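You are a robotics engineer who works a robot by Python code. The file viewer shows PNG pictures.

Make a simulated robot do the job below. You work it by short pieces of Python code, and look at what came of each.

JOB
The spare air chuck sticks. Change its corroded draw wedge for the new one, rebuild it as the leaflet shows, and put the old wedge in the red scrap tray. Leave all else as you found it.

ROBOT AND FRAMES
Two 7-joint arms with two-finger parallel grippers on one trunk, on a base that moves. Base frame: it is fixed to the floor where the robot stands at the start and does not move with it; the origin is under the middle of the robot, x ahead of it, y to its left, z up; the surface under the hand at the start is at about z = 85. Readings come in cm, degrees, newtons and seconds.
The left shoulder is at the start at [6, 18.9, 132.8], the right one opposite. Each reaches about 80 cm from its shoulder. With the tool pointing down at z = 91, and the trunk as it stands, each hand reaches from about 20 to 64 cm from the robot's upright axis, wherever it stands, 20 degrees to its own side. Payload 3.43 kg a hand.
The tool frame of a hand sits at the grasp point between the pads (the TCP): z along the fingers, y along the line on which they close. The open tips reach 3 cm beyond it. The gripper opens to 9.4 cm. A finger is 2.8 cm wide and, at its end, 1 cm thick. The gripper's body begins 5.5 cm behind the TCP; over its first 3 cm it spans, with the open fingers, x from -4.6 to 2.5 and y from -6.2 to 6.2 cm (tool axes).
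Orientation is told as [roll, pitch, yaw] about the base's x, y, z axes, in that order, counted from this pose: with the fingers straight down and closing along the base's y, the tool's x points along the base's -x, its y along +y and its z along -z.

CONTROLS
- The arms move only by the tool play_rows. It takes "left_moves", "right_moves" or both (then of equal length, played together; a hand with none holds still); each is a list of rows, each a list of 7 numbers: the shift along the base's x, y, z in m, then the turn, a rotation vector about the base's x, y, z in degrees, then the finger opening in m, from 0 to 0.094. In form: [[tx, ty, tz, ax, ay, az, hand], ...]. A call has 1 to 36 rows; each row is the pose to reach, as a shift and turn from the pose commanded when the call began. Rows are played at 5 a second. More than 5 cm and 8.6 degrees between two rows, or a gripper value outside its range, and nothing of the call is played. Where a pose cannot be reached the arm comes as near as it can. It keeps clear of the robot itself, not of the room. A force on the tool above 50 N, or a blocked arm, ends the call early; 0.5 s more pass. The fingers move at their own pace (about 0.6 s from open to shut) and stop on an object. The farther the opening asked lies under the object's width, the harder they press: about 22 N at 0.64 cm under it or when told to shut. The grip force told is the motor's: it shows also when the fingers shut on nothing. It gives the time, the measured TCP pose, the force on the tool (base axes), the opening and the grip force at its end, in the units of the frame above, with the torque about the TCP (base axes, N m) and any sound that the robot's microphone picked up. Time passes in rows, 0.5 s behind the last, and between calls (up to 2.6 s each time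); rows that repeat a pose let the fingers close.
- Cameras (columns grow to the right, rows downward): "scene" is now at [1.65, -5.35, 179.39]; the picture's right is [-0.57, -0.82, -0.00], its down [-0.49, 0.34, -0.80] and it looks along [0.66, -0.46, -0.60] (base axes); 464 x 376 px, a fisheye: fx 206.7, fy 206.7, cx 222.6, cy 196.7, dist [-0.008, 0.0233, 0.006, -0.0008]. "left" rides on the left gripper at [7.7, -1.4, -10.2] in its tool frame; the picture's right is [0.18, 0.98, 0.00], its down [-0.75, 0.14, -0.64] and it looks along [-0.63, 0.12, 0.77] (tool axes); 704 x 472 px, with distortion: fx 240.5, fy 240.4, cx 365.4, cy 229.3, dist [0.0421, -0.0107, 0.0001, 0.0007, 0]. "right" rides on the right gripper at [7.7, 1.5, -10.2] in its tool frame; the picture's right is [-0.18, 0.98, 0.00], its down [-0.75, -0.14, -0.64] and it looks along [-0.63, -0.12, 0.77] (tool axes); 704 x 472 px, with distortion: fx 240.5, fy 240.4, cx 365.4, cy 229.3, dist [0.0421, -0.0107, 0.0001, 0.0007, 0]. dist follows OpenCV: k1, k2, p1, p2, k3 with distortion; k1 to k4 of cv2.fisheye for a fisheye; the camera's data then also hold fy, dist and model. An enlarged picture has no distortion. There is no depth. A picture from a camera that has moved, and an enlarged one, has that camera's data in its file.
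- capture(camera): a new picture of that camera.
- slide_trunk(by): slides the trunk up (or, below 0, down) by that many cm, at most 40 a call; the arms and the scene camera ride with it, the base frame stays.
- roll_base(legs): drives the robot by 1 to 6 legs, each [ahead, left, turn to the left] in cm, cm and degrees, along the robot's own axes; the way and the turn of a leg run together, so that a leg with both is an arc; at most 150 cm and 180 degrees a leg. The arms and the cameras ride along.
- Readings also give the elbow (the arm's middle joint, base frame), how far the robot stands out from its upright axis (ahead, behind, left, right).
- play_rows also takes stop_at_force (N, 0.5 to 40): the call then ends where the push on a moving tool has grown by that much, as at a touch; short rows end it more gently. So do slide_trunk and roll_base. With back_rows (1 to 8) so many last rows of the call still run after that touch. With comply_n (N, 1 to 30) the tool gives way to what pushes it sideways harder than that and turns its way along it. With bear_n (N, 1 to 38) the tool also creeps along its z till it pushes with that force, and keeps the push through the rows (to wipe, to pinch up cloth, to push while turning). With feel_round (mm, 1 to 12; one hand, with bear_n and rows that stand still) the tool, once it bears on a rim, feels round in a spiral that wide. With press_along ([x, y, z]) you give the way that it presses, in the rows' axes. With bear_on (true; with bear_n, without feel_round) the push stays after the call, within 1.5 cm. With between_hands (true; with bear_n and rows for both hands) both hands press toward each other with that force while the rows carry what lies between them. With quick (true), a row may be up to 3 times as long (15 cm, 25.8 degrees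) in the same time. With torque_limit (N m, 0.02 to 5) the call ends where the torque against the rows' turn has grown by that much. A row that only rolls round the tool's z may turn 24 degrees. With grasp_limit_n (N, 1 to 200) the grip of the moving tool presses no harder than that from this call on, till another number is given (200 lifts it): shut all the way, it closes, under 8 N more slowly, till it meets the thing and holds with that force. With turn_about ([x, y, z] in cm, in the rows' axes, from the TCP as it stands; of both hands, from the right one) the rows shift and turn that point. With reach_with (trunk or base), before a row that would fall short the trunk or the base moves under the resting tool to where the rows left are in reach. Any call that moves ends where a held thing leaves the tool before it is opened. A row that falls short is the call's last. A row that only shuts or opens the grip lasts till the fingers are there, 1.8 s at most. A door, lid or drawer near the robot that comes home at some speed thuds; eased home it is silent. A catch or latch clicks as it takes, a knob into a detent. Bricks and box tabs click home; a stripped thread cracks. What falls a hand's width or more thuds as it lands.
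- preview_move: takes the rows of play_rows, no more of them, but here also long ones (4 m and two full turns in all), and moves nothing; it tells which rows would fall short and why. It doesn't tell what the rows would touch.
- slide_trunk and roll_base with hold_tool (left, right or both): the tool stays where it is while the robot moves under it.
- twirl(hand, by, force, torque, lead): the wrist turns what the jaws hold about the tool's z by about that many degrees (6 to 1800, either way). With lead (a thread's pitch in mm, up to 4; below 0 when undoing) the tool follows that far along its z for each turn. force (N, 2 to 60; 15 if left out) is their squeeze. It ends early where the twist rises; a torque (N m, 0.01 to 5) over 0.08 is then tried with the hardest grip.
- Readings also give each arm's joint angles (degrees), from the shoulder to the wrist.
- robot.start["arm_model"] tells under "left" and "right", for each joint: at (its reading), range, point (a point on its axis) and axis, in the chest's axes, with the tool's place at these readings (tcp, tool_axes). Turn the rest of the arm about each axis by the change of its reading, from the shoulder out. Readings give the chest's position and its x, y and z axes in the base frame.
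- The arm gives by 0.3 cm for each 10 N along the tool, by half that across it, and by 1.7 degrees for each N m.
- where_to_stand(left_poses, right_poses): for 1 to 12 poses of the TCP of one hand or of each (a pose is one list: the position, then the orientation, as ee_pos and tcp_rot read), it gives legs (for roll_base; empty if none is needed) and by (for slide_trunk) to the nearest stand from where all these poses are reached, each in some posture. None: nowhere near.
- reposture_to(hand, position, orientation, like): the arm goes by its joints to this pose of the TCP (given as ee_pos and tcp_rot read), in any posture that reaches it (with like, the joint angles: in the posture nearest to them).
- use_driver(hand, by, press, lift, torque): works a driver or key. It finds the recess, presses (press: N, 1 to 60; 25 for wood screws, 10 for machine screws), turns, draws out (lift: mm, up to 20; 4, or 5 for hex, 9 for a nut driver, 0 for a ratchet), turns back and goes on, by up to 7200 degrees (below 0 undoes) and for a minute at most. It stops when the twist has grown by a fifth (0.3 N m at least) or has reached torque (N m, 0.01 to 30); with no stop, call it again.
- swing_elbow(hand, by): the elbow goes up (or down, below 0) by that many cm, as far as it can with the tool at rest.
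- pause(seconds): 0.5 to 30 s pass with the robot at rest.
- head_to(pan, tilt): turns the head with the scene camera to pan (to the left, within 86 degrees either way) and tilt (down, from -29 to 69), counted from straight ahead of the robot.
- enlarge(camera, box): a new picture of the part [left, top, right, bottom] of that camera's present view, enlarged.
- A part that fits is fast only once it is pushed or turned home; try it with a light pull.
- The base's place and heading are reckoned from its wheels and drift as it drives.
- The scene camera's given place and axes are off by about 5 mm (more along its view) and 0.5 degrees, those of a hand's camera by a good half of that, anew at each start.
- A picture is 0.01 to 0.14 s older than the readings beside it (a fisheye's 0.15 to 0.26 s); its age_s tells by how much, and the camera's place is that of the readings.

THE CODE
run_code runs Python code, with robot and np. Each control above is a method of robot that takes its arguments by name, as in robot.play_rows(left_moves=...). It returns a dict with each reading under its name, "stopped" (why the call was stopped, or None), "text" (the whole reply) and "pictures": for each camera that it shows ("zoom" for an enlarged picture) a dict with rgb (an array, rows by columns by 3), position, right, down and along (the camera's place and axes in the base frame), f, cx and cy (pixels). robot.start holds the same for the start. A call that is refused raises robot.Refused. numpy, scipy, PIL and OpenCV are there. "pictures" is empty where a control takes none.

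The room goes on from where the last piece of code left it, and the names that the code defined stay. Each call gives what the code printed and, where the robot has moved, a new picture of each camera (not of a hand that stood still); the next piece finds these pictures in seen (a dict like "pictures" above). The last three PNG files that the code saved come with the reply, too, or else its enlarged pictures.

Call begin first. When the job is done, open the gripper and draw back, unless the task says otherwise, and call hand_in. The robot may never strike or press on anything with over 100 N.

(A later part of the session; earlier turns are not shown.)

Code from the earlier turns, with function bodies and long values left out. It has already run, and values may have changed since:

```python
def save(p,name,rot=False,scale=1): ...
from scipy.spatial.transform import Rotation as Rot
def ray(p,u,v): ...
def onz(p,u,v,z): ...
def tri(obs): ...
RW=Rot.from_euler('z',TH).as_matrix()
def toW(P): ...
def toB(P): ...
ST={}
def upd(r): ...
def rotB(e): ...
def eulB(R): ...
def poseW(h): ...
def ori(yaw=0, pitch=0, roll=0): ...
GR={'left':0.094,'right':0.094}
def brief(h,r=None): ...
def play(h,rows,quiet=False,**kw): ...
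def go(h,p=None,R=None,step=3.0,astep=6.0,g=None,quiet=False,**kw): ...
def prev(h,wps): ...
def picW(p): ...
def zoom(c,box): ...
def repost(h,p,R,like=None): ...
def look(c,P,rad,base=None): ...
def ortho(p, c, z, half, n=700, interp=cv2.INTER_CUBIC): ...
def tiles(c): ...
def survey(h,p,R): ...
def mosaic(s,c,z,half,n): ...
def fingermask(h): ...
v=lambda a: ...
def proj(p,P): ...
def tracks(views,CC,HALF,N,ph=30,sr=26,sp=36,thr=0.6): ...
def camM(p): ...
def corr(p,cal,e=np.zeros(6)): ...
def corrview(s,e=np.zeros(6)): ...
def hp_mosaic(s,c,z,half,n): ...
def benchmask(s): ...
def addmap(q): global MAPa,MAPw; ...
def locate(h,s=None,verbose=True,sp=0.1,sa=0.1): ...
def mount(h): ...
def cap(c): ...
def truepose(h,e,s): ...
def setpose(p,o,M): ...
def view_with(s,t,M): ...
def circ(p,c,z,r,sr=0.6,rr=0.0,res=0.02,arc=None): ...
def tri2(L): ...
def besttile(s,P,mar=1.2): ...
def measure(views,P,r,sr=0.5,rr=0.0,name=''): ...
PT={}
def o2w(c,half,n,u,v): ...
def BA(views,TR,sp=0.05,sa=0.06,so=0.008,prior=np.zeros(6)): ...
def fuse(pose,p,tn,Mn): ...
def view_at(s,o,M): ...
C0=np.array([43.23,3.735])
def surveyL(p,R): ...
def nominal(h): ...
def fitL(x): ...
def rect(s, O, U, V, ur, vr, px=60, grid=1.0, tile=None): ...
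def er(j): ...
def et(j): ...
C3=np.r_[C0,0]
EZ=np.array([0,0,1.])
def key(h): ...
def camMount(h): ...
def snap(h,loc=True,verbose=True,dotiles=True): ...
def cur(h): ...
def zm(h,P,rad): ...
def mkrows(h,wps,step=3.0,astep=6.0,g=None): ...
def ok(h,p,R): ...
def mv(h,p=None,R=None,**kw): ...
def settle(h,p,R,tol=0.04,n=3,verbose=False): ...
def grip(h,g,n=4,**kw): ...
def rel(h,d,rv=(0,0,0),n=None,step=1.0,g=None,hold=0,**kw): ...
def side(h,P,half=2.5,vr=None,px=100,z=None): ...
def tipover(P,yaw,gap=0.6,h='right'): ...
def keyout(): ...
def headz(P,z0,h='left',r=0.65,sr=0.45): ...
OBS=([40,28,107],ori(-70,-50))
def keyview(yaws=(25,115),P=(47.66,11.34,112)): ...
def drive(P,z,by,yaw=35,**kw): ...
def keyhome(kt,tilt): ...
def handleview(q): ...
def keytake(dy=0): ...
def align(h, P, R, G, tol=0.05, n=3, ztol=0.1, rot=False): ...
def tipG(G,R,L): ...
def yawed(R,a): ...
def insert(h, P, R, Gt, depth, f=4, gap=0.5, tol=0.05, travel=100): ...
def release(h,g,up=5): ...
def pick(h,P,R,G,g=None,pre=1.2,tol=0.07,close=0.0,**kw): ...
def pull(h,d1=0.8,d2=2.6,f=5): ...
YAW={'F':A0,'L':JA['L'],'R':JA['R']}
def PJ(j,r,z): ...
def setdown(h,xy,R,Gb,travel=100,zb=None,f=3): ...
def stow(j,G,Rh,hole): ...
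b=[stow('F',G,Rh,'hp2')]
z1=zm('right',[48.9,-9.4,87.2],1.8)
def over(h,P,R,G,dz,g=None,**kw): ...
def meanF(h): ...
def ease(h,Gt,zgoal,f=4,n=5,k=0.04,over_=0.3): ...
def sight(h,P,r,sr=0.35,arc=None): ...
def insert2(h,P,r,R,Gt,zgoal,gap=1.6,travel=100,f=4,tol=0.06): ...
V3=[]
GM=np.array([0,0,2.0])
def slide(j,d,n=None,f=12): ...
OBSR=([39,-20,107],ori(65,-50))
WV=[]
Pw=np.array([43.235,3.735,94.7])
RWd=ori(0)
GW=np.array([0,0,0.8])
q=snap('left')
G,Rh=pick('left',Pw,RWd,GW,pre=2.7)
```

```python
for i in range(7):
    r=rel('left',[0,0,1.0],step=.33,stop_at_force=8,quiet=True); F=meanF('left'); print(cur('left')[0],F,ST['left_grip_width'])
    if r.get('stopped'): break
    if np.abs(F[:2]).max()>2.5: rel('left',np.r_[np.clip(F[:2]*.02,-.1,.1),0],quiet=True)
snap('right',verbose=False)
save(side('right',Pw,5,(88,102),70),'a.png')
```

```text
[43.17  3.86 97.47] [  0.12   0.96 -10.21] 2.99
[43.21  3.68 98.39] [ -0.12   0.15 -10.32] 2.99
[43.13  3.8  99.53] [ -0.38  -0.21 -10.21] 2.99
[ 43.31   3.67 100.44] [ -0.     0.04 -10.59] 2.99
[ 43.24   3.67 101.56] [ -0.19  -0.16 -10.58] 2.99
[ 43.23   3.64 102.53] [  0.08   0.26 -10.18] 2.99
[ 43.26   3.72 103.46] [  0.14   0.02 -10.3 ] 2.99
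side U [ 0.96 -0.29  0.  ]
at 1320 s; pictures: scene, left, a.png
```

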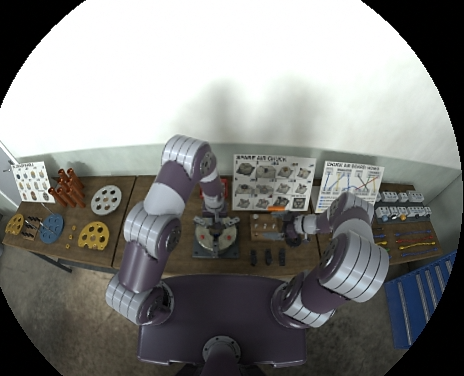

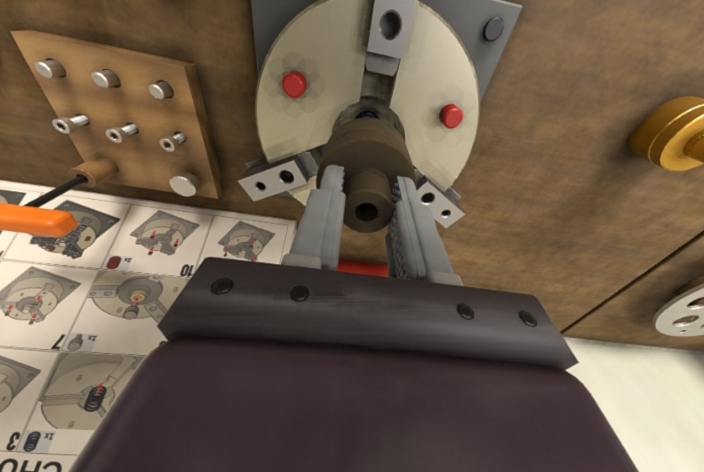

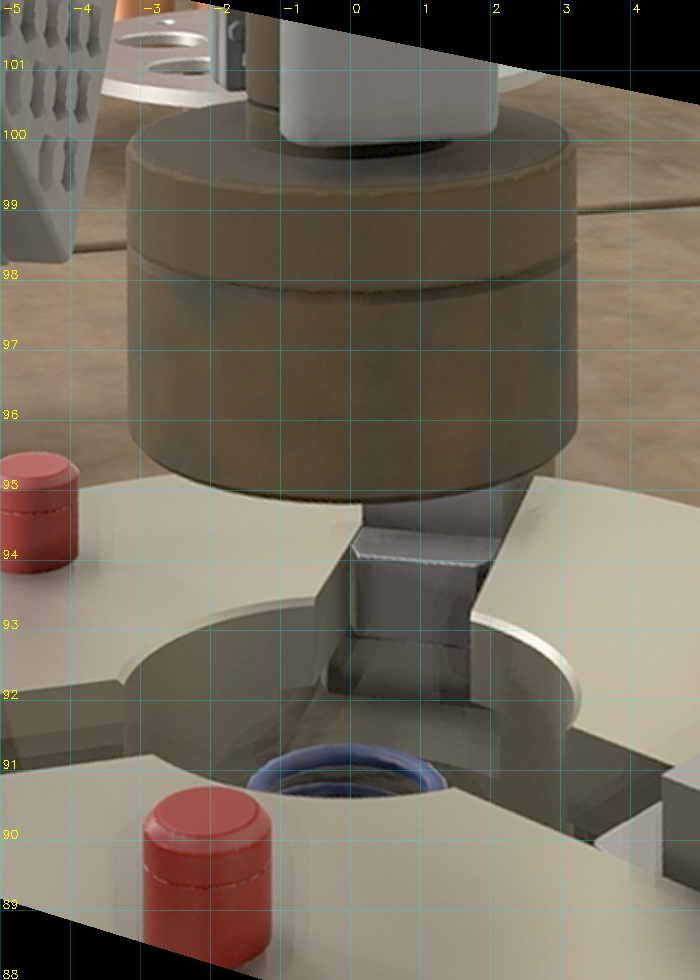

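```python
OW_=dict(G=G,R=Rh,Gb=tipG(G,Rh,6.8))
def over(h,P,R,G,dz,g=None,**kw):
    kw.setdefault('step',1.5); kw.setdefault('astep',5)
    return mv(h,np.array(P)-R@np.array(G)+[0,0,dz],R,g=g,quiet=True,**kw)
p,Rr,r=setdown('left',(53,27),Rh,OW_['Gb'],travel=96.5,f=5); OW_['put']=(p,Rr)
assert r.get('stopped')
r=rel('left',[0,0,-.3],step=.15,quiet=True,stop_at_force=14); print(meanF('left'))
release('left',0.046,4); rel('left',[0,0,7],step=2,quiet=True)
mv('left',[47,4,105],ori(0),g=0.094,quiet=True); q=snap('left')
save(rect(zm('left',[*C0,91],5),[*C0,90.8],[0,-1,0],[1,0,0],(-5,5),(-5,5),80),'a.png')
print(circ(zm('left',[*C0,92.2],4),C0,92.15,3.3,.3,.1))
```

```text
left p=[ 50.29  21.05 104.48] e=[ 0.   0.  -0.4] F=[0.27 0.17 0.  ] M=[0.01 0.   0.01] w=0.0 gf=16.2 STOP=stopped in row 15 (left hand): the held thing left the tool; the commanded pose is now the measured one | left joints allow a turn about the tool's z of: [170.0, -170.0] | heard: thud | stopped in row 15 (left hand): the held thing left the tool; the commanded pose is now the measured one
Traceback (most recent call last):
  File "code79", line 6, in <module>
    p,Rr,r=setdown('left',(53,27),Rh,OW_['Gb'],travel=96.5,f=5); OW_['put']=(p,Rr)
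           ~~~~~~~^^^^^^^^^^^^^^^^^^^^^^^^^^^^^^^^^^^^^^^^^^^^^
  File "code58", line 6, in setdown
    over(h,[xy[0],xy[1],max(travel,b[2])],R,Gb,0); over(h,[xy[0],xy[1],zb],R,Gb,0.8,step=2)
    ~~~~^^^^^^^^^^^^^^^^^^^^^^^^^^^^^^^^^^^^^^^^^
  File "code79", line 5, in over
    return mv(h,np.array(P)-R@np.array(G)+[0,0,dz],R,g=g,quiet=True,**kw)
  File "code28", line 39, in mv
    if r.get('stopped') and not('stop_at_force' in kw): raise RuntimeError('stopped')
                                                        ^^^^^^^^^^^^^^^^^^^^^^^^^^^^^
RuntimeError: stopped
at 1324 s; pictures: scene, left
```

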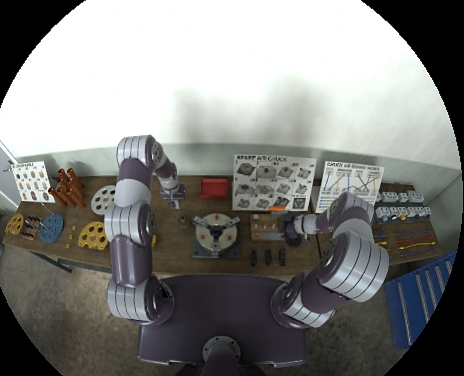

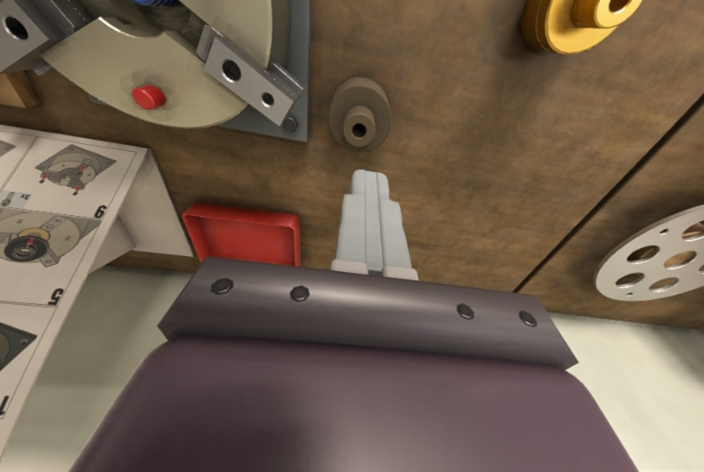

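```python
grip('left',0.094,4,quiet=True)
OV=[snap('left')]
Pd=onz(OV[0]['full'],359,129,91.7); print(Pd)
mv('left',[48,18,104],ori(-70),quiet=True,astep=8); OV.append(snap('left'))
PT['old']=measure(OV,Pd,.62,.5,.03,'old wedge')
mv('left',[45,4,105],ori(0),quiet=True,astep=8); q=snap('left')
save(rect(zm('left',[*C0,91],5),[*C0,90.8],[0,-1,0],[1,0,0],(-5,5),(-5,5),70),'a.png')
print(circ(zm('left',[*C0,92.2],4),C0,92.15,3.3,.3,.1))
for j in 'LR': c=circ(zm('left',PJ(j,7.8,93.3),1.5),PJ(j,7.8,0),93.3,.63,.5); print(j,(c[0]-C3)@er(j),(c[0]-C3)@et(j))
```

```text
locate n 260 e [ 0.09  0.03 -0.02 -0.01  0.04 -0.04] sd [0.01 0.01 0.01 0.01 0.01 0.01] res 0.003
left true [ 50.59  21.1  104.55] [ 0.    0.2  -0.39] read [ 50.48  21.13 104.5 ]
[49.95 20.32 91.7 ]
locate n 312 e [ 0.07 -0.05 -0.03 -0.09  0.08 -0.08] sd [0.   0.   0.   0.01 0.01 0.  ] res 0.004
left true [ 48.11  17.98 104.08] [ -0.27   0.02 -70.2 ] read [ 48.03  18.16 104.08]
old wedge [47.047, 22.548, 102.982] r 0.645 [0.04 0.04]
locate n 210 e [-0.05  0.1  -0.08 -0.01 -0.07 -0.07] sd [0.01 0.01 0.   0.   0.01 0.  ] res 0.004
left true [ 44.89   3.95 104.84] [ 0.1  -0.13  0.27] read [ 44.9    3.93 104.9 ]
None
L 7.749000930945334 0.0654486708191825
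R 7.842486653866738 0.007700709629496402
at 1330 s; pictures: scene, left, a.png
```

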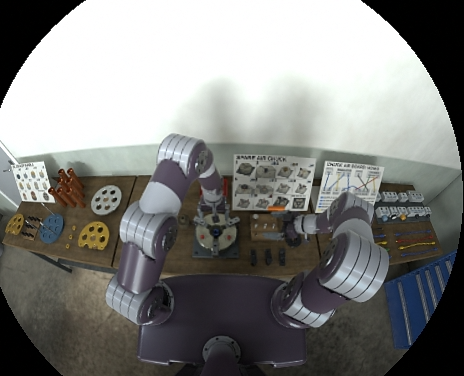

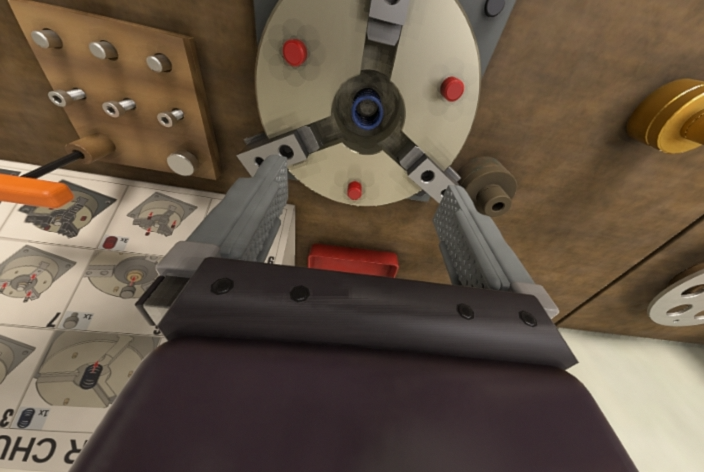

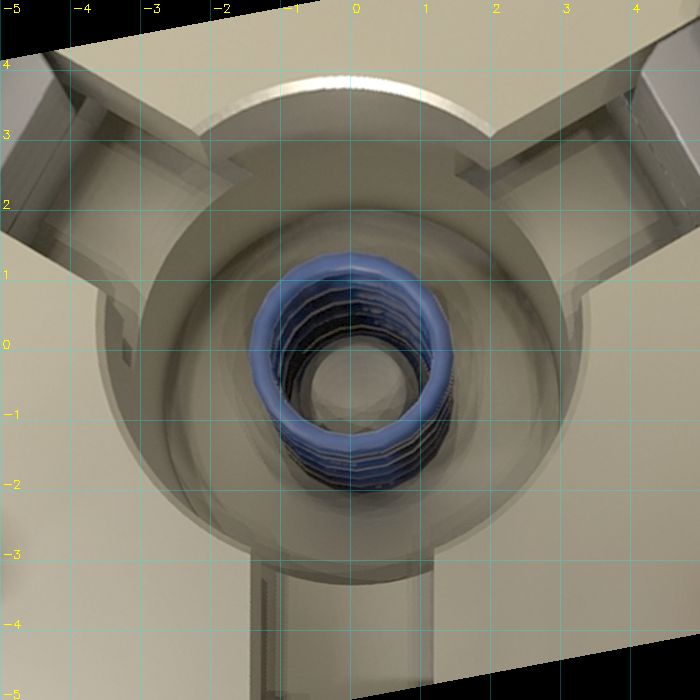

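```python
cs=[circ(besttile(s,Pd),Pd,91.68,.62,.5)[0] for s in OV]; print(cs)
Po=np.r_[np.mean(cs,0)[:2],91.76]
over('left',Po,ori(0),GW,9,g=0.046)
G,Rh=pick('left',Po,ori(0),GW,pre=2.7)
def inhand(h,G,r=.62):
    # bore centre as seen on the nominal plane, in tool axes
    t,M=camMount(h); f=dict(cap(h)); f=setpose(f,t*[1,-1,-1],M*np.array([[1],[-1],[-1]])); Pn=np.array(G)*[1,-1,-1]
    z=setpose(look(h,Pn,2,f),f['position'],camM(f)); c=circ(z,Pn,Pn[2]-.07,r,.7); return c[0][:2]*[1,-1],z
b0,z0=inhand('left',G); print(b0)
rel('left',[0,0,1.4],step=.3); print(inhand('left',G)[0]-b0,meanF('left'))
upd(robot.pause(seconds=10)); print('pause',inhand('left',G)[0]-b0)
rel('left',[1.5,4,0],step=.3,quiet=True); print('slow',inhand('left',G)[0]-b0,meanF('left'))
rel('left',[1.5,3,0],step=.8,quiet=True); print('mid',inhand('left',G)[0]-b0,meanF('left'))
rel('left',[2.5,5,0],step=1.5,quiet=True); b,z1=inhand('left',G); print('fast',b-b0,meanF('left'))
save(np.hstack([z0['rgb'][:min(z0['rgb'].shape[0],z1['rgb'].shape[0])],z1['rgb'][:min(z0['rgb'].shape[0],z1['rgb'].shape[0])]]),'a.png',True)
```

```text
Traceback (most recent call last):
  File "code81", line 2, in <module>
    cs=[circ(besttile(s,Pd),Pd,91.68,.62,.5)[0] for s in OV]; print(cs)
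        ~~~~~~~~~~~~~~~~~~~~~~~~~~~~~~~~~~~~^^^
TypeError: 'NoneType' object is not subscriptable
at 1330 s; pictures: none, as the robot has not moved
```

```python
over('left',[49.95,20.32,91.76],ori(0),GW,9,g=0.046); q=snap('left')
c=circ(zm('left',Pd,2),Pd,91.68,.62,.5); print(c)
Po=np.r_[c[0][:2],91.76]
G,Rh=pick('left',Po,ori(0),GW,pre=2.7)
def inhand(h,G,r=.62):
    # bore centre as seen on the nominal plane, in tool axes
    t,M=camMount(h); f=dict(cap(h)); f=setpose(f,t*[-1,1,-1],M*np.array([[-1],[1],[-1]])); Pn=np.array(G)*[-1,1,-1]
    z=setpose(look(h,Pn,2.2,f),f['position'],camM(f)); c=circ(z,Pn,Pn[2]-.07,r,.7); return c[0][:2]*[-1,1],z
b0,z0=inhand('left',G); print(b0)
rel('left',[0,0,1.4],step=.3); print(inhand('left',G)[0]-b0,meanF('left'))
upd(robot.pause(seconds=10)); print('pause',inhand('left',G)[0]-b0)
rel('left',[1.5,4,0],step=.3,quiet=True); print('slow',inhand('left',G)[0]-b0,meanF('left'))
rel('left',[1.5,3,0],step=.8,quiet=True); print('mid',inhand('left',G)[0]-b0,meanF('left'))
rel('left',[2.5,5,0],step=1.5,quiet=True); b,z1=inhand('left',G); print('fast',b-b0,meanF('left'))
save(np.hstack([z0['rgb'],z1['rgb']]),'a.png',True)
```

```text
locate n 165 e [-0.02  0.09  0.04 -0.03  0.07 -0.06] sd [0.01 0.01 0.01 0.01 0.02 0.01] res 0.003
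left true [ 50.01  20.43 101.7 ] [0.02 0.05 0.19] read [ 49.97  20.4  101.7 ]
(array([50.08, 20.35, 91.68]), 0.62, np.float64(0.47740646229263006))
  off [0.   0.03 0.08] [-0.09  0.32 -0.19]
  off [-0.01  0.12  0.04] [-0.09  0.29 -0.17]
  off [ 0.   -0.04  0.03] [-0.09  0.33 -0.16]
left p=[49.9  20.27 92.63] e=[-0.1 -0.1  0.2] F=[ 0.99  1.38 -0.3 ] M=[ 0.2   0.1  -0.03] w=2.95 gf=22.5 | left_mean force: [0.07, 0.62, 0.45] | right_mean force: [-0.11, -0.25, 0.22] | left joints allow a turn about the tool's z of: [170.0, -170.0]
G [-0.01 -0.02  0.78]
[ 0.02 -0.05]
left p=[49.73 20.27 94.09] e=[ 0.  -0.1  0.2] F=[ -0.48  -0.12 -10.5 ] M=[-0.04  0.02  0.01] w=2.95 gf=21.6 | left joints allow a turn about the tool's z of: [170.0, -170.0]
[-0. -0.] [ -0.09   0.17 -10.29]
pause [ 0. -0.]
slow [-0. -0.] [  0.16  -0.21 -10.19]
mid [-0. -0.] [ -0.25   0.15 -10.55]
fast [-0. -0.] [ -0.19  -0.09 -10.48]
at 1359 s; pictures: scene, left, a.png
```

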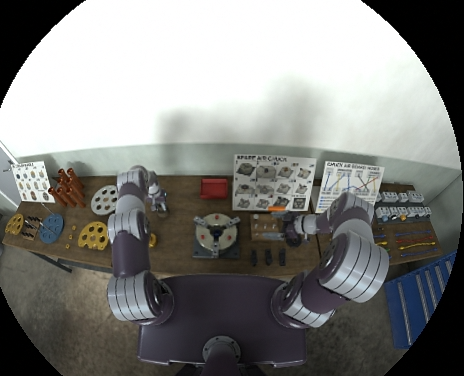

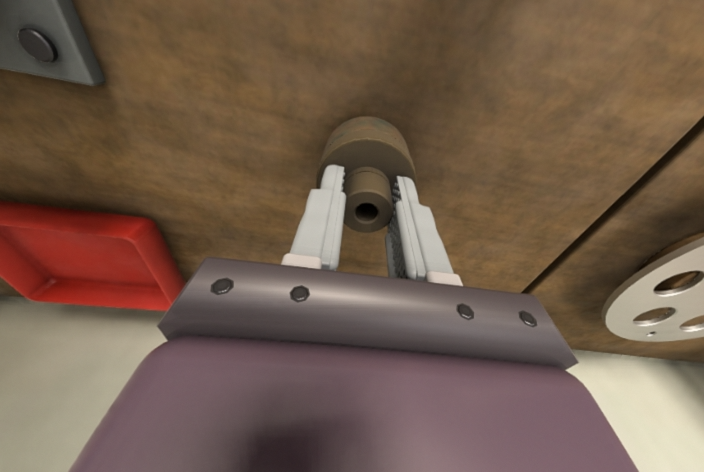

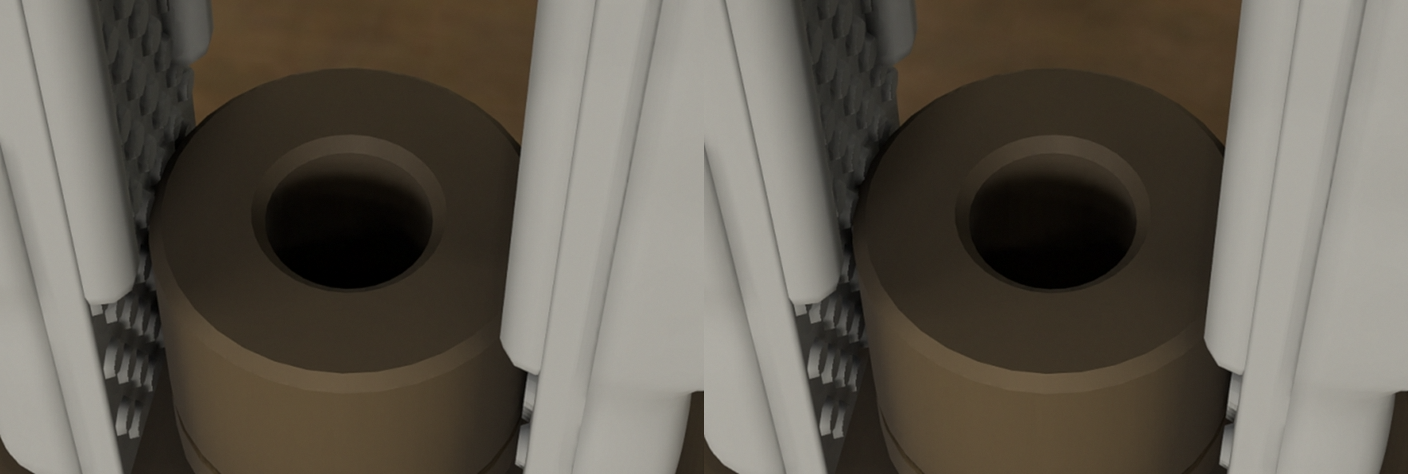

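```python
r=rel('left',[0,0,-1.8],step=.2,stop_at_force=7,quiet=True); print(meanF('left'))
r=rel('left',[0,0,-.35],step=.12,quiet=True); print(meanF('left'))
q=snap('left',verbose=False); p,R=q['tcp']; PT['old']=p+R@G; print('old wedge top',PT['old'])
release('left',0.046,4); rel('left',[0,0,4],step=2,quiet=True)
Pn=np.r_[PT['wedge'][:2],91.76]
over('left',Pn,ori(0),GW,8)
G,Rh=pick('left',Pn,ori(0),GW,pre=2.7)
b0,z0=inhand('left',G); print(b0)
rel('left',[0,0,1.4],step=.3); print(inhand('left',G)[0]-b0,meanF('left'))
save(z0,'a.png',True)
```

```text
left p=[55.44 32.39 92.56] e=[-0.1 -0.1  0.2] F=[-0.97  0.99 -8.4 ] M=[-0.01 -0.01 -0.04] w=2.95 gf=21.9 STOP=stopped in row 9 (left hand): the force on the tool changed by as much as was asked; the commanded pose now lies on the row's line, as far along as the tool got | left joints allow a turn about the tool's z of: [150.0, -180.0] | stopped in row 9 (left hand): the force on the tool changed by as much as was asked; the commanded pose now lies on the row's line, as far along as the tool got
[ 0.24  0.06 -7.74]
[-1.68  1.81 -0.58]
old wedge top [55.54 32.43 91.77]
  off [-0.03  0.01 -0.1 ] [ 0.33 -0.03  0.13]
  off [-0.08  0.13 -0.1 ] [-0.16 -0.07  0.14]
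  off [0.04 0.03 0.02] [-0.16 -0.05  0.12]
left p=[38.53 36.29 92.56] e=[ 0.   0.  -0.3] F=[ 0.2  -1.19  3.  ] M=[-0.15 -0.05 -0.02] w=2.97 gf=22.0 | left_mean force: [0.15, 0.13, 1.43] | right_mean force: [0.21, 0.18, 0.21] | left joints allow a turn about the tool's z of: [140.0, -200.0]
G [-0.03 -0.03  0.79]
[-0.03 -0.05]
left p=[38.47 36.14 93.88] e=[ 0.   0.1 -0.1] F=[ -0.58   0.68 -10.3 ] M=[-0.03  0.02  0.01] w=2.96 gf=21.6 | left joints allow a turn about the tool's z of: [140.0, -200.0]
[ 0. -0.] [  0.24   0.06 -10.53]
at 1381 s; pictures: scene, left, a.png
```

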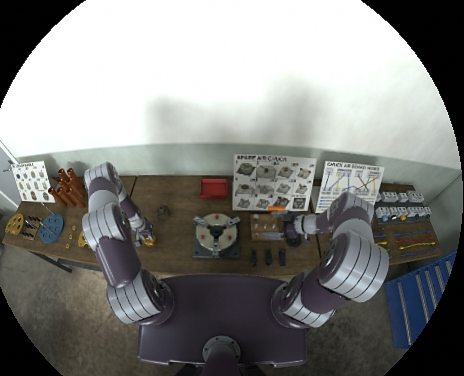

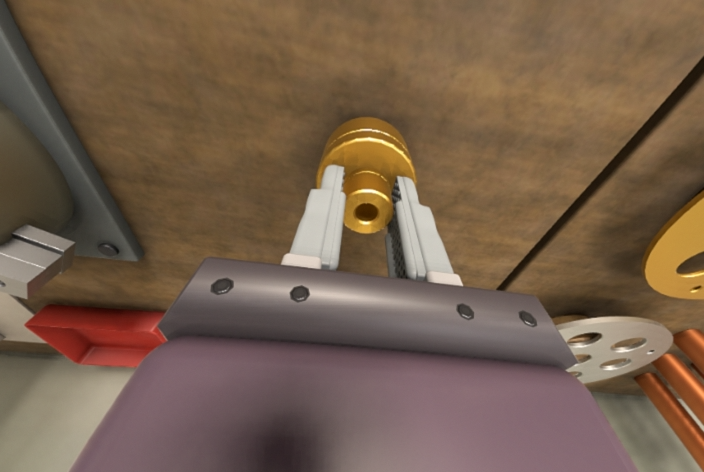

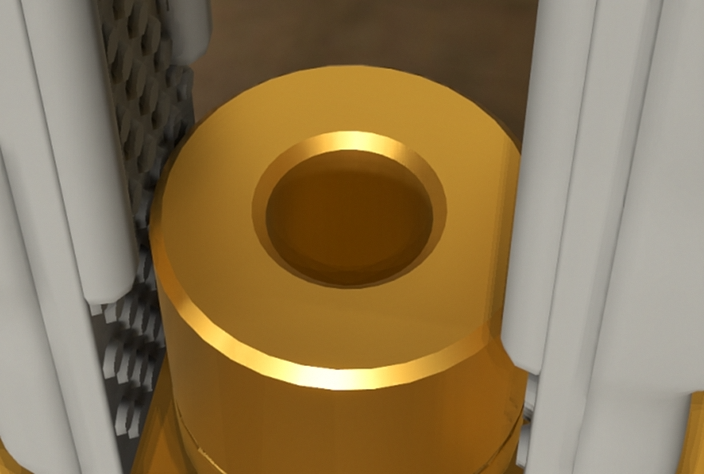

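```python
def carry(h,P,Gt,R=None,seg=3.0,step=.75,aseg=15):
    p0,R0_=cur(h); a=p0+R0_@Gt; R=R0_ if R is None else R; P=np.array(P,float)
    rv=Rot.from_matrix(R@R0_.T).as_rotvec(); n=max(1,int(np.ceil(max(np.linalg.norm(P-a)/seg,np.degrees(np.linalg.norm(rv))/aseg))))
    if not ok(h,P-R@Gt,R): raise RuntimeError('unreachable')
    for i in range(1,n+1):
        Ri=Rot.from_rotvec(rv*i/n).as_matrix()@R0_; r=go(h,a+(P-a)*i/n-Ri@Gt,Ri,step=step,astep=4,quiet=True)
        if r.get('stopped'): raise RuntimeError('stopped')
Gb=tipG(G,Rh,6.78); NW=dict(G=G,R=Rh,Gb=Gb)
carry('left',[42.5,20.5,86.3],Gb,Rh); carry('left',[42.5,20.5,94.7],Gb,Rh); carry('left',[*C0,94.7],Gb,Rh)
carry('left',[*C0,92.8],Gb,Rh)
q=align('left',[*C0,92.8],Rh,Gb,tol=.05,ztol=.2,n=4); print(inhand('left',G)[0]-b0)
snap('right',verbose=False)
save(side('right',[*C0,93],4.5,(89,98),100),'a.png')
```

```text
off [-0.26 -0.11 -0.21] [-0.16  0.22  0.23]
  off [ 0.04 -0.04  0.01] [-0.16  0.21  0.23]
[ 0.01 -0.  ]
side U [ 0.96 -0.29  0.  ]
at 1403 s; pictures: scene, left, a.png
```

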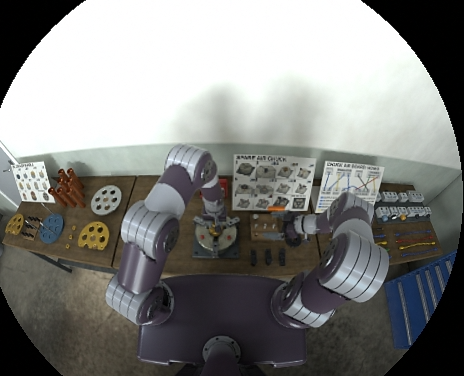

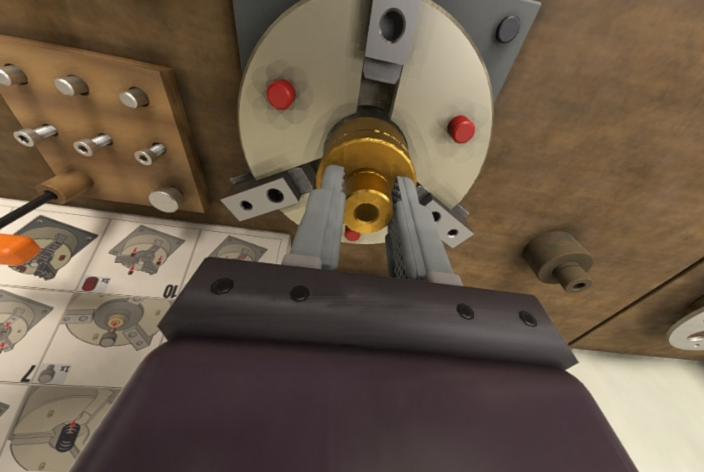

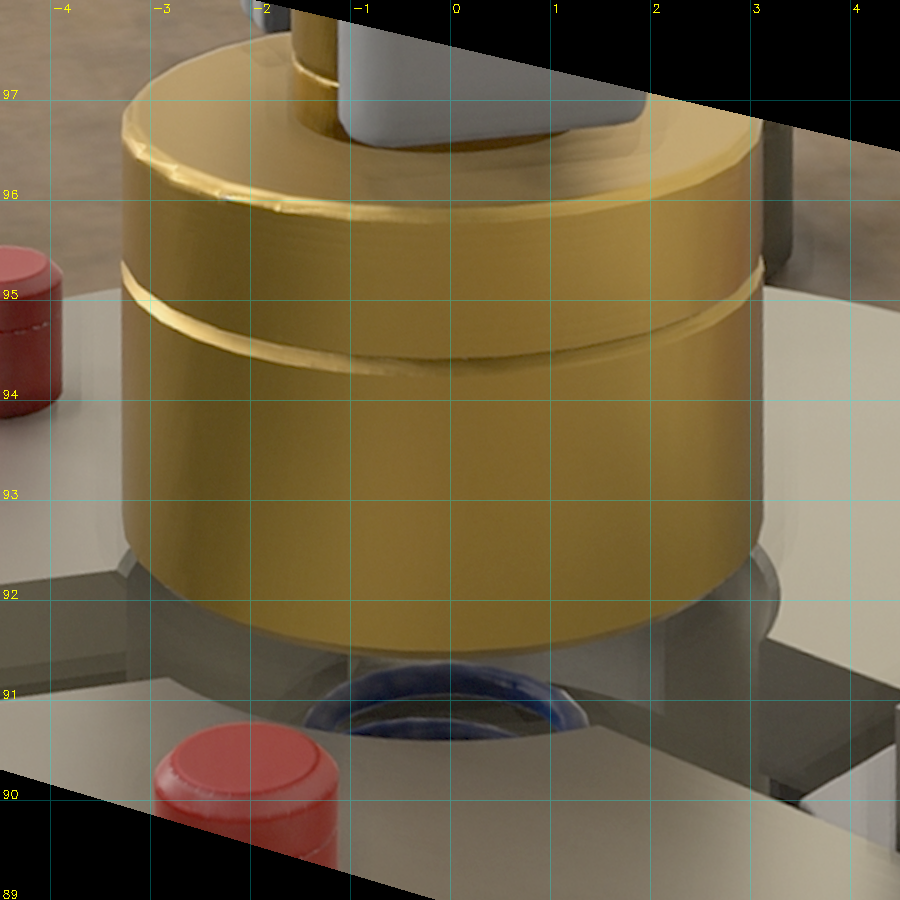

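```python
def lower(h,Gt,zgoal,f=5,dz=0.6,W=0,k=0.02,n=20,maxstops=5):
    ns=0
    for i in range(n):
        p,R=cur(h); z=(p+R@Gt)[2]
        r=rel(h,[0,0,-min(dz,max(z-zgoal+.25,.25))],step=.2,stop_at_force=f,quiet=True) if True else None
        F=meanF(h); p,R=cur(h); z=(p+R@Gt)[2]; print('  z %.2f'%z,(p+R@Gt)[:2],'F',F,'stop' if r.get('stopped') else '')
        if r.get('stopped') or F[2]+W>f*.8:
            ns+=1
            if z<zgoal+.2 or ns>=maxstops: return z
        if np.abs(F[:2]).max()>1.2: rel(h,np.r_[np.clip(F[:2]*k,-.1,.1),0],quiet=True)
    return z
_play=play
def play(h,rows,quiet=False,**kw):
    r=upd(robot.play_rows(**{h+'_moves':[[float(x) for x in q] for q in rows]},**kw))
    GR[h]=rows[-1][6]
    st=r.get('stopped') or ''
    if not quiet or (st and 'changed by as much' not in st) or 'heard' in r['text']: brief(h,r)
    if 'left the tool' in st: raise RuntimeError('dropped')
    return r
z=lower('left',Gb,87.92,f=6,W=10.4)
save(side('right',[*C0,93],4.5,(89,98),100),'a.png')
```

```text
z 92.29 [43.08  3.93] F [  0.08   0.08 -10.39] 
  z 91.56 [43.08  3.78] F [  1.48  -0.2  -10.24] 
  z 90.92 [43.27  3.7 ] F [ 2.18 -1.26 -9.76] 
  z 90.32 [43.18  3.84] F [  0.27  -0.13 -10.24] 
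  z 89.71 [43.2   3.77] F [  0.29  -0.76 -10.3 ] 
  z 89.25 [43.2   3.76] F [ -0.04  -0.9  -10.48] 
  z 88.40 [43.1   3.79] F [  0.18  -0.32 -10.59] 
  z 88.08 [43.21  3.8 ] F [ 0.18 -0.37 -9.95] 
  z 88.08 [43.22  3.8 ] F [ 0.25 -0.02 -9.66] stop
side U [ 0.96 -0.29  0.  ]
at 1418 s; pictures: scene, left, a.png
```

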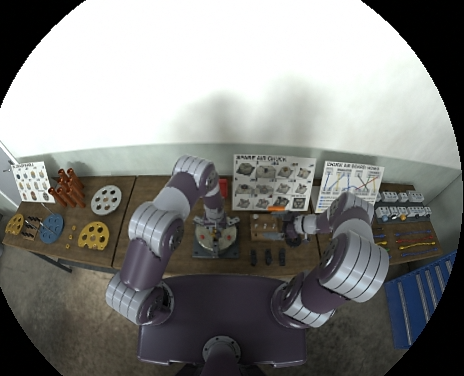

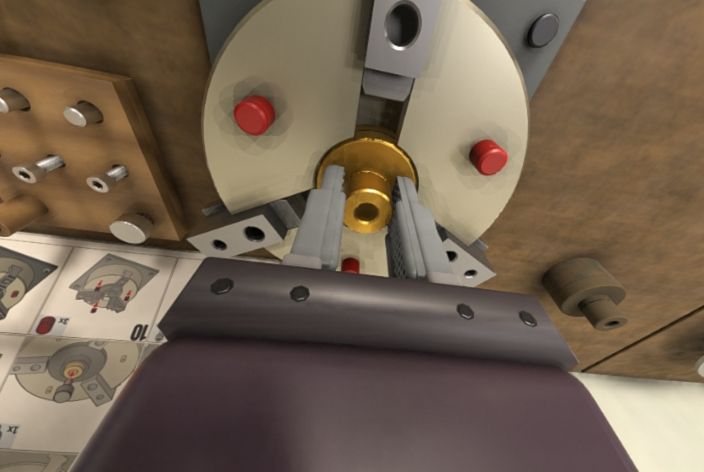

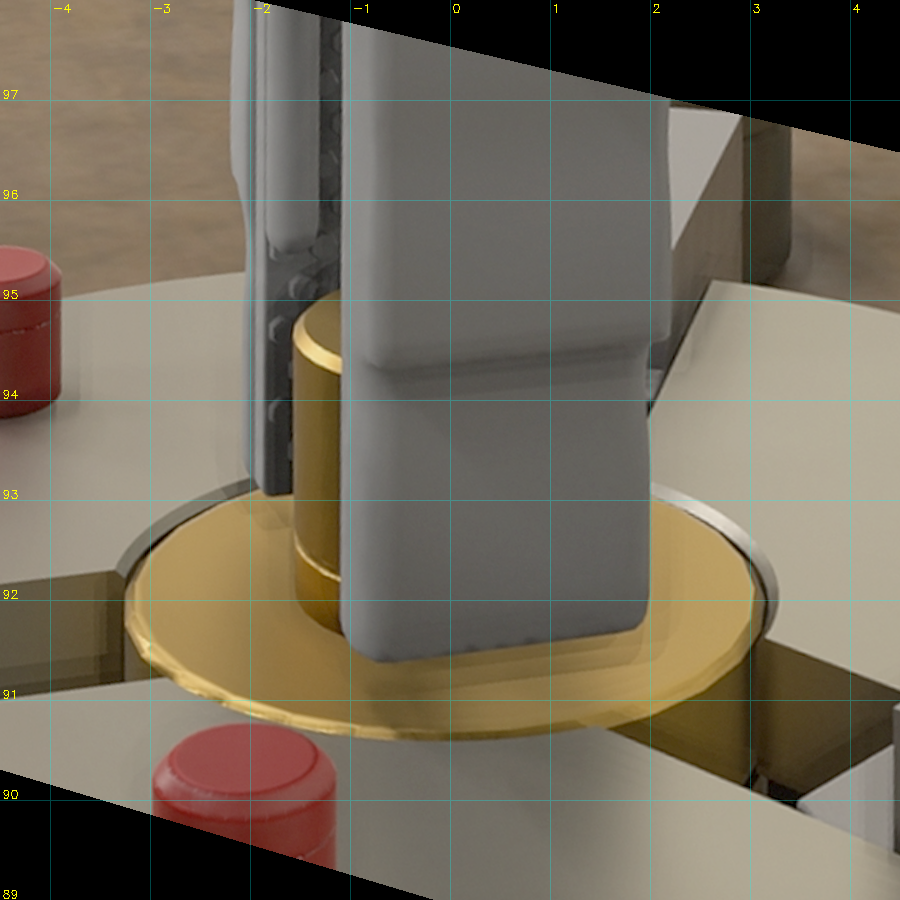

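```python
for i in range(4):
    rel('left',[0,0,-.17],quiet=True); F=meanF('left'); print(cur('left')[0],F)
    if F[2]>7: break
rel('left',[0,0,.2],quiet=True); print(meanF('left'))
release('left',0.046,4); rel('left',[0,0,4],step=2,quiet=True)
NV=[snap('left')]; mv('left',[43,6,104],ori(-80),quiet=True,astep=8,g=.094); NV.append(snap('left')); 
measure(NV,[*C0,94.65],.62,.3,0,'new wedge in chuck'); measure(V3,[*C0,94.65],.62,.3,0,'old wedge was')
snap('right',verbose=False)
save(side('right',[*C0,93],4.5,(89,98),100),'a.png')
```

```text
[43.23  3.8  95.65] [ 0.03 -0.08 -3.93]
[43.2   3.81 95.65] [ 1.63 -0.14 -0.67]
[43.22  3.8  95.64] [0.85 0.28 5.4 ]
[43.2   3.77 95.64] [ 1.52  3.33 10.71]
[1.63 0.55 4.66]
locate n 146 e [-0.04 -0.02  0.02  0.01  0.01 -0.11] sd [0.01 0.01 0.   0.01 0.02 0.01] res 0.004
left true [ 43.04   3.86 102.95] [ 0.15 -0.27 -0.48] read [ 43.08   3.91 102.94]
locate n 136 e [ 0.09 -0.15  0.01  0.14  0.24 -0.01] sd [0.01 0.01 0.   0.02 0.01 0.01] res 0.012
left true [ 43.1    5.8  104.18] [ -0.47   0.2  -80.14] read [ 43.07   5.98 104.24]
new wedge in chuck [43.21, 3.745, 94.649] r 0.620 [0.03 0.03]
old wedge was [43.28, 3.744, 94.615] r 0.620 [0.03 0.03]
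side U [ 0.96 -0.29  0.  ]
at 1430 s; pictures: scene, left, a.png
```

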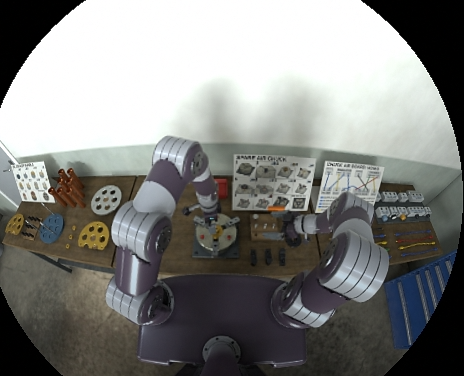

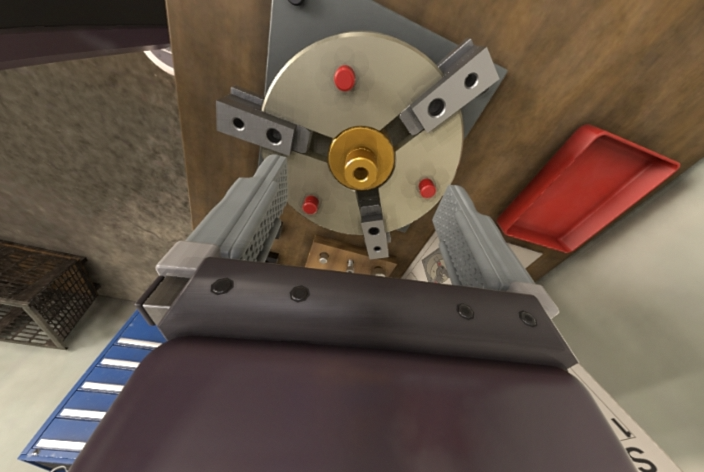

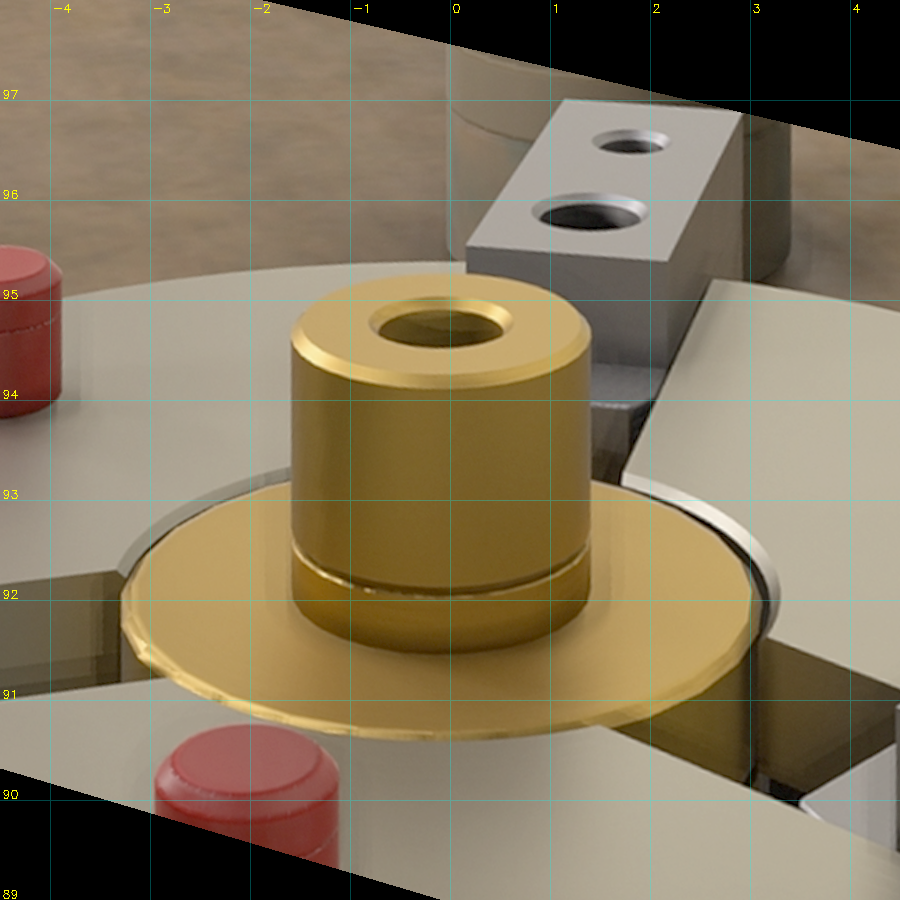

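```python
mv('left',[40,28,110],ori(0),astep=8,quiet=True); mv('left',*OBS,quiet=True); print(ST['left_joint angles'])
mv('right',[38,-22,112],ori(0),quiet=True); print(ST['right_joint angles'])
def slidein(j):
    Pm=PJ(j,9.3,93.4)
    over('right',Pm,ori(YAW[j]),GM,7,g=0.042,step=3,astep=8)
    q=snap('right',verbose=False); c=circ(zm('right',PJ(j,7.85,93.3),1.5),PJ(j,7.85,0),93.3,.63,.4); r0=(c[0]-C3)@er(j); print('pin hole r',r0)
    G,Rh=pick('right',Pm,ori(YAW[j]),GM,pre=1.5)
    slide(j,-(r0-6.0-0.25))
    for i in range(8):
        rel('right',-er(j)*.12,quiet=True,hold=2); F=meanF('right'); print('  ',round((cur('right')[0]-C3)@er(j),2),np.array([F@er(j),F@et(j),F[2]]))
        if F@er(j)>6: break
    q=snap('right',verbose=False); p,R=q['tcp']; print('pin hole now',r0+(p+R@G-Pm)@er(j))
    rel('right',er(j)*.06,quiet=True)
    release('right',0.042,4)
    q=snap('right',verbose=False)
    for r_,rad in((6,.63),(8.8,.4)):
        c=circ(zm('right',PJ(j,r_,93.3),1.5),PJ(j,r_,0),93.28,rad,.3); print('hole r,t',(c[0]-C3)@er(j),(c[0]-C3)@et(j))
slidein('F')
save(zm('right',PJ('F',5,93),6),'a.png',True)
```

```text
[39.6, 41.9, 41.3, 82.2, 60.3, 56.1, -163.5]
[6.0, 37.7, 1.7, 127.5, 0.5, 12.8, -6.5]
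pin hole r 7.943270825462751
  off [0.04 0.05 0.04] [ 0.06 -0.11  0.02]
  off [0.08 0.04 0.1 ] [ 0.09 -0.15  0.  ]
  off [-0.04  0.1  -0.08] [ 0.04 -0.1  -0.  ]
  off [-0.02  0.03  0.  ] [ 0.06 -0.12  0.03]
right p=[33.92  3.76 95.23] e=[-0.1  0.3 -0.4] F=[ 0.87  0.22 -0.3 ] M=[ 0.04 -0.01  0.01] w=2.4 gf=22.3 | left_mean force: [-0.03, 0.06, -0.22] | right_mean force: [0.32, 0.29, 0.25] | right joints allow a turn about the tool's z of: [140.0, -220.0]
G [0.03 0.02 2.01]
   9.1 Fr,Ft,Fz [1.39 0.21 0.48]
   8.82 Fr,Ft,Fz [ 0.75 -0.07  1.15]
   8.28 Fr,Ft,Fz [0.32 0.02 0.62]
   8.18 Fr,Ft,Fz [1.36 0.05 0.43]
   7.81 Fr,Ft,Fz [ 1.36 -0.63  0.73]
   7.62 Fr,Ft,Fz [ 0.56 -0.34  1.23]
   7.48 [1.47 0.49 2.59]
   7.36 [ 1.28 -0.18  0.34]
   7.34 [ 2.86 -0.51  0.15]
   7.32 [ 4.77 -0.24  0.19]
   7.26 [ 5.64 -1.4   0.09]
   7.25 [ 8.47 -1.94  0.52]
pin hole now 5.867119403716702
hole r,t 5.875675604748456 0.00911338268346293
hole r,t 8.663869703662233 0.027487566645213325
at 1467 s; pictures: scene, right, left, a.png
```

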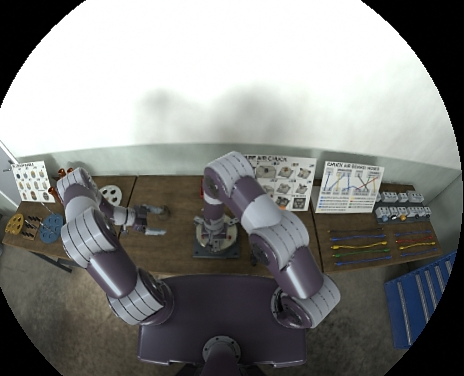

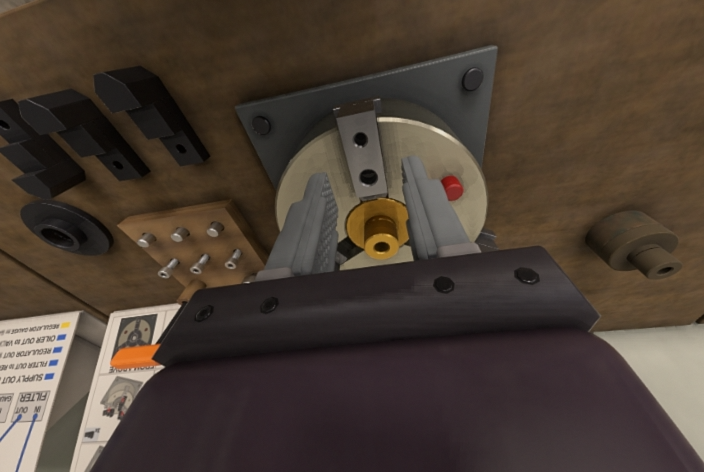

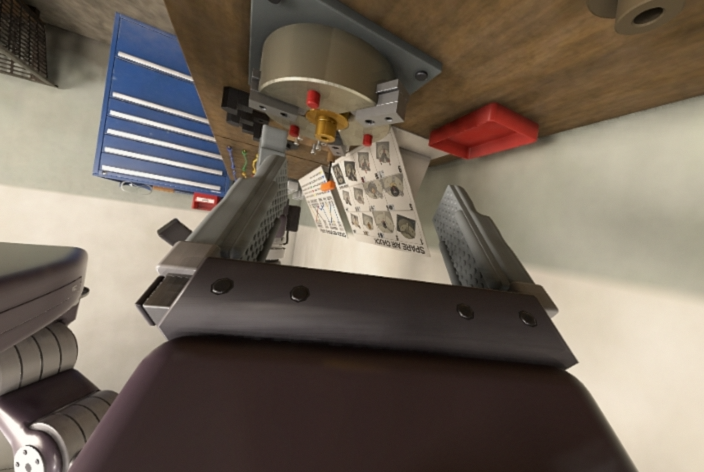

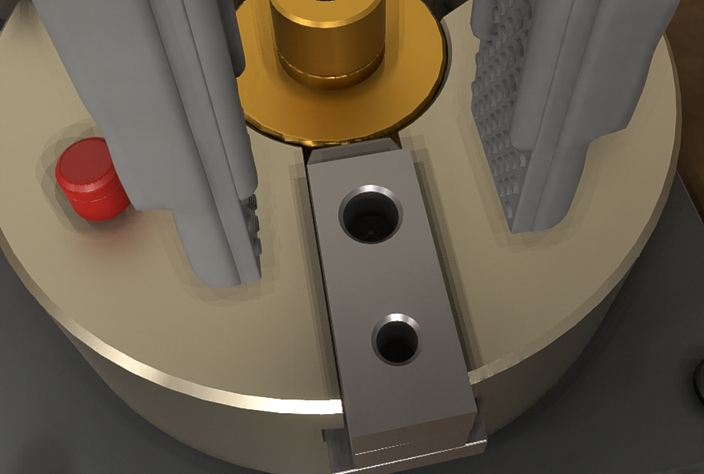

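```python
def jawr(j):
    snap('right',verbose=False); out=[]
    c=circ(zm('right',PJ(j,8.8,93.3),1.5),PJ(j,8.8,0),93.27,.4,.45); return (c[0]-C3)@er(j),(c[0]-C3)@et(j)
YM={'F':YAW['F'],'L':YAW['L'],'R':YAW['R']}
def setjaw(j,r0):
    Pm=PJ(j,r0+1.4,93.4)
    over('right',Pm,ori(YM[j]),GM,5,g=0.042,step=3,astep=8)
    G,Rh=pick('right',Pm,ori(YM[j]),GM,pre=1.5)
    if r0>6.4: slide(j,-(r0-6.0-0.2))
    for i in range(8):
        r_,t_=jawr(j); F=meanF('right'); print(j,'r %.3f t %.3f'%(r_,t_),F)
        if abs(r_-8.785)<0.035: break
        rel('right',er(j)*np.clip((8.785-r_)*.8,-.2,.2),quiet=True,hold=1)
    release('right',0.042,3); print(j,'released',jawr(j))
setjaw('F',5.87)
rel('right',[0,0,2],quiet=True); setjaw('R',7.84)
rel('right',[0,0,2],quiet=True); setjaw('L',7.75)
rel('right',[0,0,2],quiet=True)
V4=[]
for p,R in (([43,2,104],ori(90)),([41,4,104],ori(0)),([43,5,104],ori(-70))):
    mv('right',p,R,g=0.094,astep=8,quiet=True); q=snap('right',verbose=False); q['ch']=zm('right',[*C0,92],11); V4.append(q)
for j in 'FLR':
    for k,r_,rad in(('ph',6,.63),('th',8.8,.4)):
        PT[k+j]=measure(V4,PJ(j,r_,93.27),rad,.3,0,k+j); d=PT[k+j]-C3; print('   r,t',round(d@er(j),3),round(d@et(j),3))
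PT['bore']=measure(V4,[*C0,94.65],.62,.3,0,'wedge bore')
save(np.hstack([ortho(q['ch'],C0,93.4,11,480) for q in V4]),'a.png')
```

```text
off [ 0.05 -0.07 -0.09] [ 0.08 -0.05 -0.31]
  off [-0.06 -0.06 -0.04] [ 0.11 -0.13 -0.3 ]
right p=[36.01  3.68 95.43] e=[-0.2  0.1  0. ] F=[-0.85 -1.14 -0.3 ] M=[ 0.   -0.01  0.01] w=2.38 gf=21.9 | left_mean force: [0.05, 0.06, 0.09] | right_mean force: [-0.05, -0.87, 0.21] | right joints allow a turn about the tool's z of: [140.0, -210.0]
G [ 0.05 -0.01  2.09]
F r 8.672 t -0.020 [-0.33 -1.16 -0.09]
F r 8.713 t -0.041 [ 1.63 -2.97 -0.56]
F r 8.748 t -0.041 [ 1.66 -1.25  0.  ]
F r 8.845 t -0.035 [ 1.38 -0.08  0.02]
F r 8.875 t -0.036 [ 0.62 -0.58  0.22]
F r 8.707 t -0.029 [-0.4  -1.52 -2.16]
F r 8.767 t -0.026 [ 0.46 -0.52 -1.13]
F released (np.float64(8.807508813127917), np.float64(-0.03779812098141096))
  off [ 0.09 -0.01  0.09] [-0.1  -0.02  0.04]
  off [ 0.06 -0.07  0.08] [-0.08  0.09  0.03]
right p=[47.71 -4.3  95.27] e=[  0.1  -0.1 -60.5] F=[2.13 0.54 0.  ] M=[0.01 0.04 0.  ] w=2.38 gf=21.8 | left_mean force: [-0.09, -0.08, -0.17] | right_mean force: [1.16, 0.04, -0.15] | right joints allow a turn about the tool's z of: [90.0, -250.0]
G [-0.06 -0.    1.95]
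   8.75 Fr,Ft,Fz [1.43 1.44 0.53]
   8.59 Fr,Ft,Fz [ 1.48 -0.06  0.62]
   8.1 Fr,Ft,Fz [1.39 0.44 0.74]
   7.77 Fr,Ft,Fz [1.26 0.29 0.63]
   7.48 Fr,Ft,Fz [1.83 1.61 1.57]
R r 9.083 t 0.023 [ 1.44 -0.03  0.01]
R r 8.967 t 0.050 [ 2.38 -0.6   0.33]
R r 8.833 t 0.059 [ 2.29 -0.4   0.42]
R r 8.723 t 0.027 [ 0.68 -1.48 -0.03]
R r 8.720 t 0.062 [ 0.29 -0.53 -0.06]
R r 8.778 t 0.058 [0.03 1.78 0.04]
R released (np.float64(8.799071226047925), np.float64(0.039193324217148065))
  off [-0.04  0.01  0.02] [-0.03 -0.42  0.26]
  off [-0.05  0.04  0.04] [ 0.   -0.07 -0.16]
  off [ 0.06 -0.    0.09] [ 0.01  0.02 -0.2 ]
right p=[47.71 11.52 95.39] e=[ 0.1 -0.3 59.9] F=[-0.12  1.31 -0.1 ] M=[-0.08 -0.03  0.01] w=2.39 gf=22.4 | left_mean force: [0.1, -0.01, 0.05] | right_mean force: [-0.38, 0.23, 0.5] | right joints allow a turn about the tool's z of: [190.0, -150.0]
G [-0.05  0.01  1.94]
   8.81 Fr,Ft,Fz [0.73 0.41 0.59]
   8.61 Fr,Ft,Fz [ 1.08 -0.56  1.22]
   8.17 Fr,Ft,Fz [ 1.05 -0.6   1.22]
   7.89 Fr,Ft,Fz [0.62 0.2  1.06]
   7.55 Fr,Ft,Fz [ 1.12 -1.69 -0.35]
L r 8.984 t 0.089 [ 2.61 -0.55  0.13]
L r 8.880 t 0.089 [ 1.11  0.03 -0.32]
L r 8.742 t 0.069 [ 0.11 -0.06 -1.92]
L r 8.852 t 0.071 [ 0.72 -0.82 -3.27]
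L r 8.798 t 0.028 [-0.02  0.22 -1.3 ]
L released (np.float64(8.788659742253058), np.float64(-0.034575199185622345))
phF [37.27, 3.802, 93.243] r 0.630 [0.01 0.04 0.02]
   r,t 5.96 -0.041
thF [34.443, 3.789, 93.214] r 0.400 [0.03 0.03]
   r,t 8.787 -0.016
phL [46.306, 8.905, 93.214] r 0.630 [0.01 0.04 0.01]
   r,t 6.015 -0.053
thL [47.722, 11.322, 93.244] r 0.400 [0. 0.]
   r,t 8.817 -0.058
phR [46.234, -1.461, 93.216] r 0.630 [0.01 0.04 0.01]
   r,t 6.002 0.03
thR [47.629, -3.899, 93.226] r 0.400 [0. 0.]
   r,t 8.811 0.032
wedge bore [43.335, 3.752, 94.659] r 0.620 [0.01 0.06 0.01]
at 1533 s; pictures: scene, right, a.png
```

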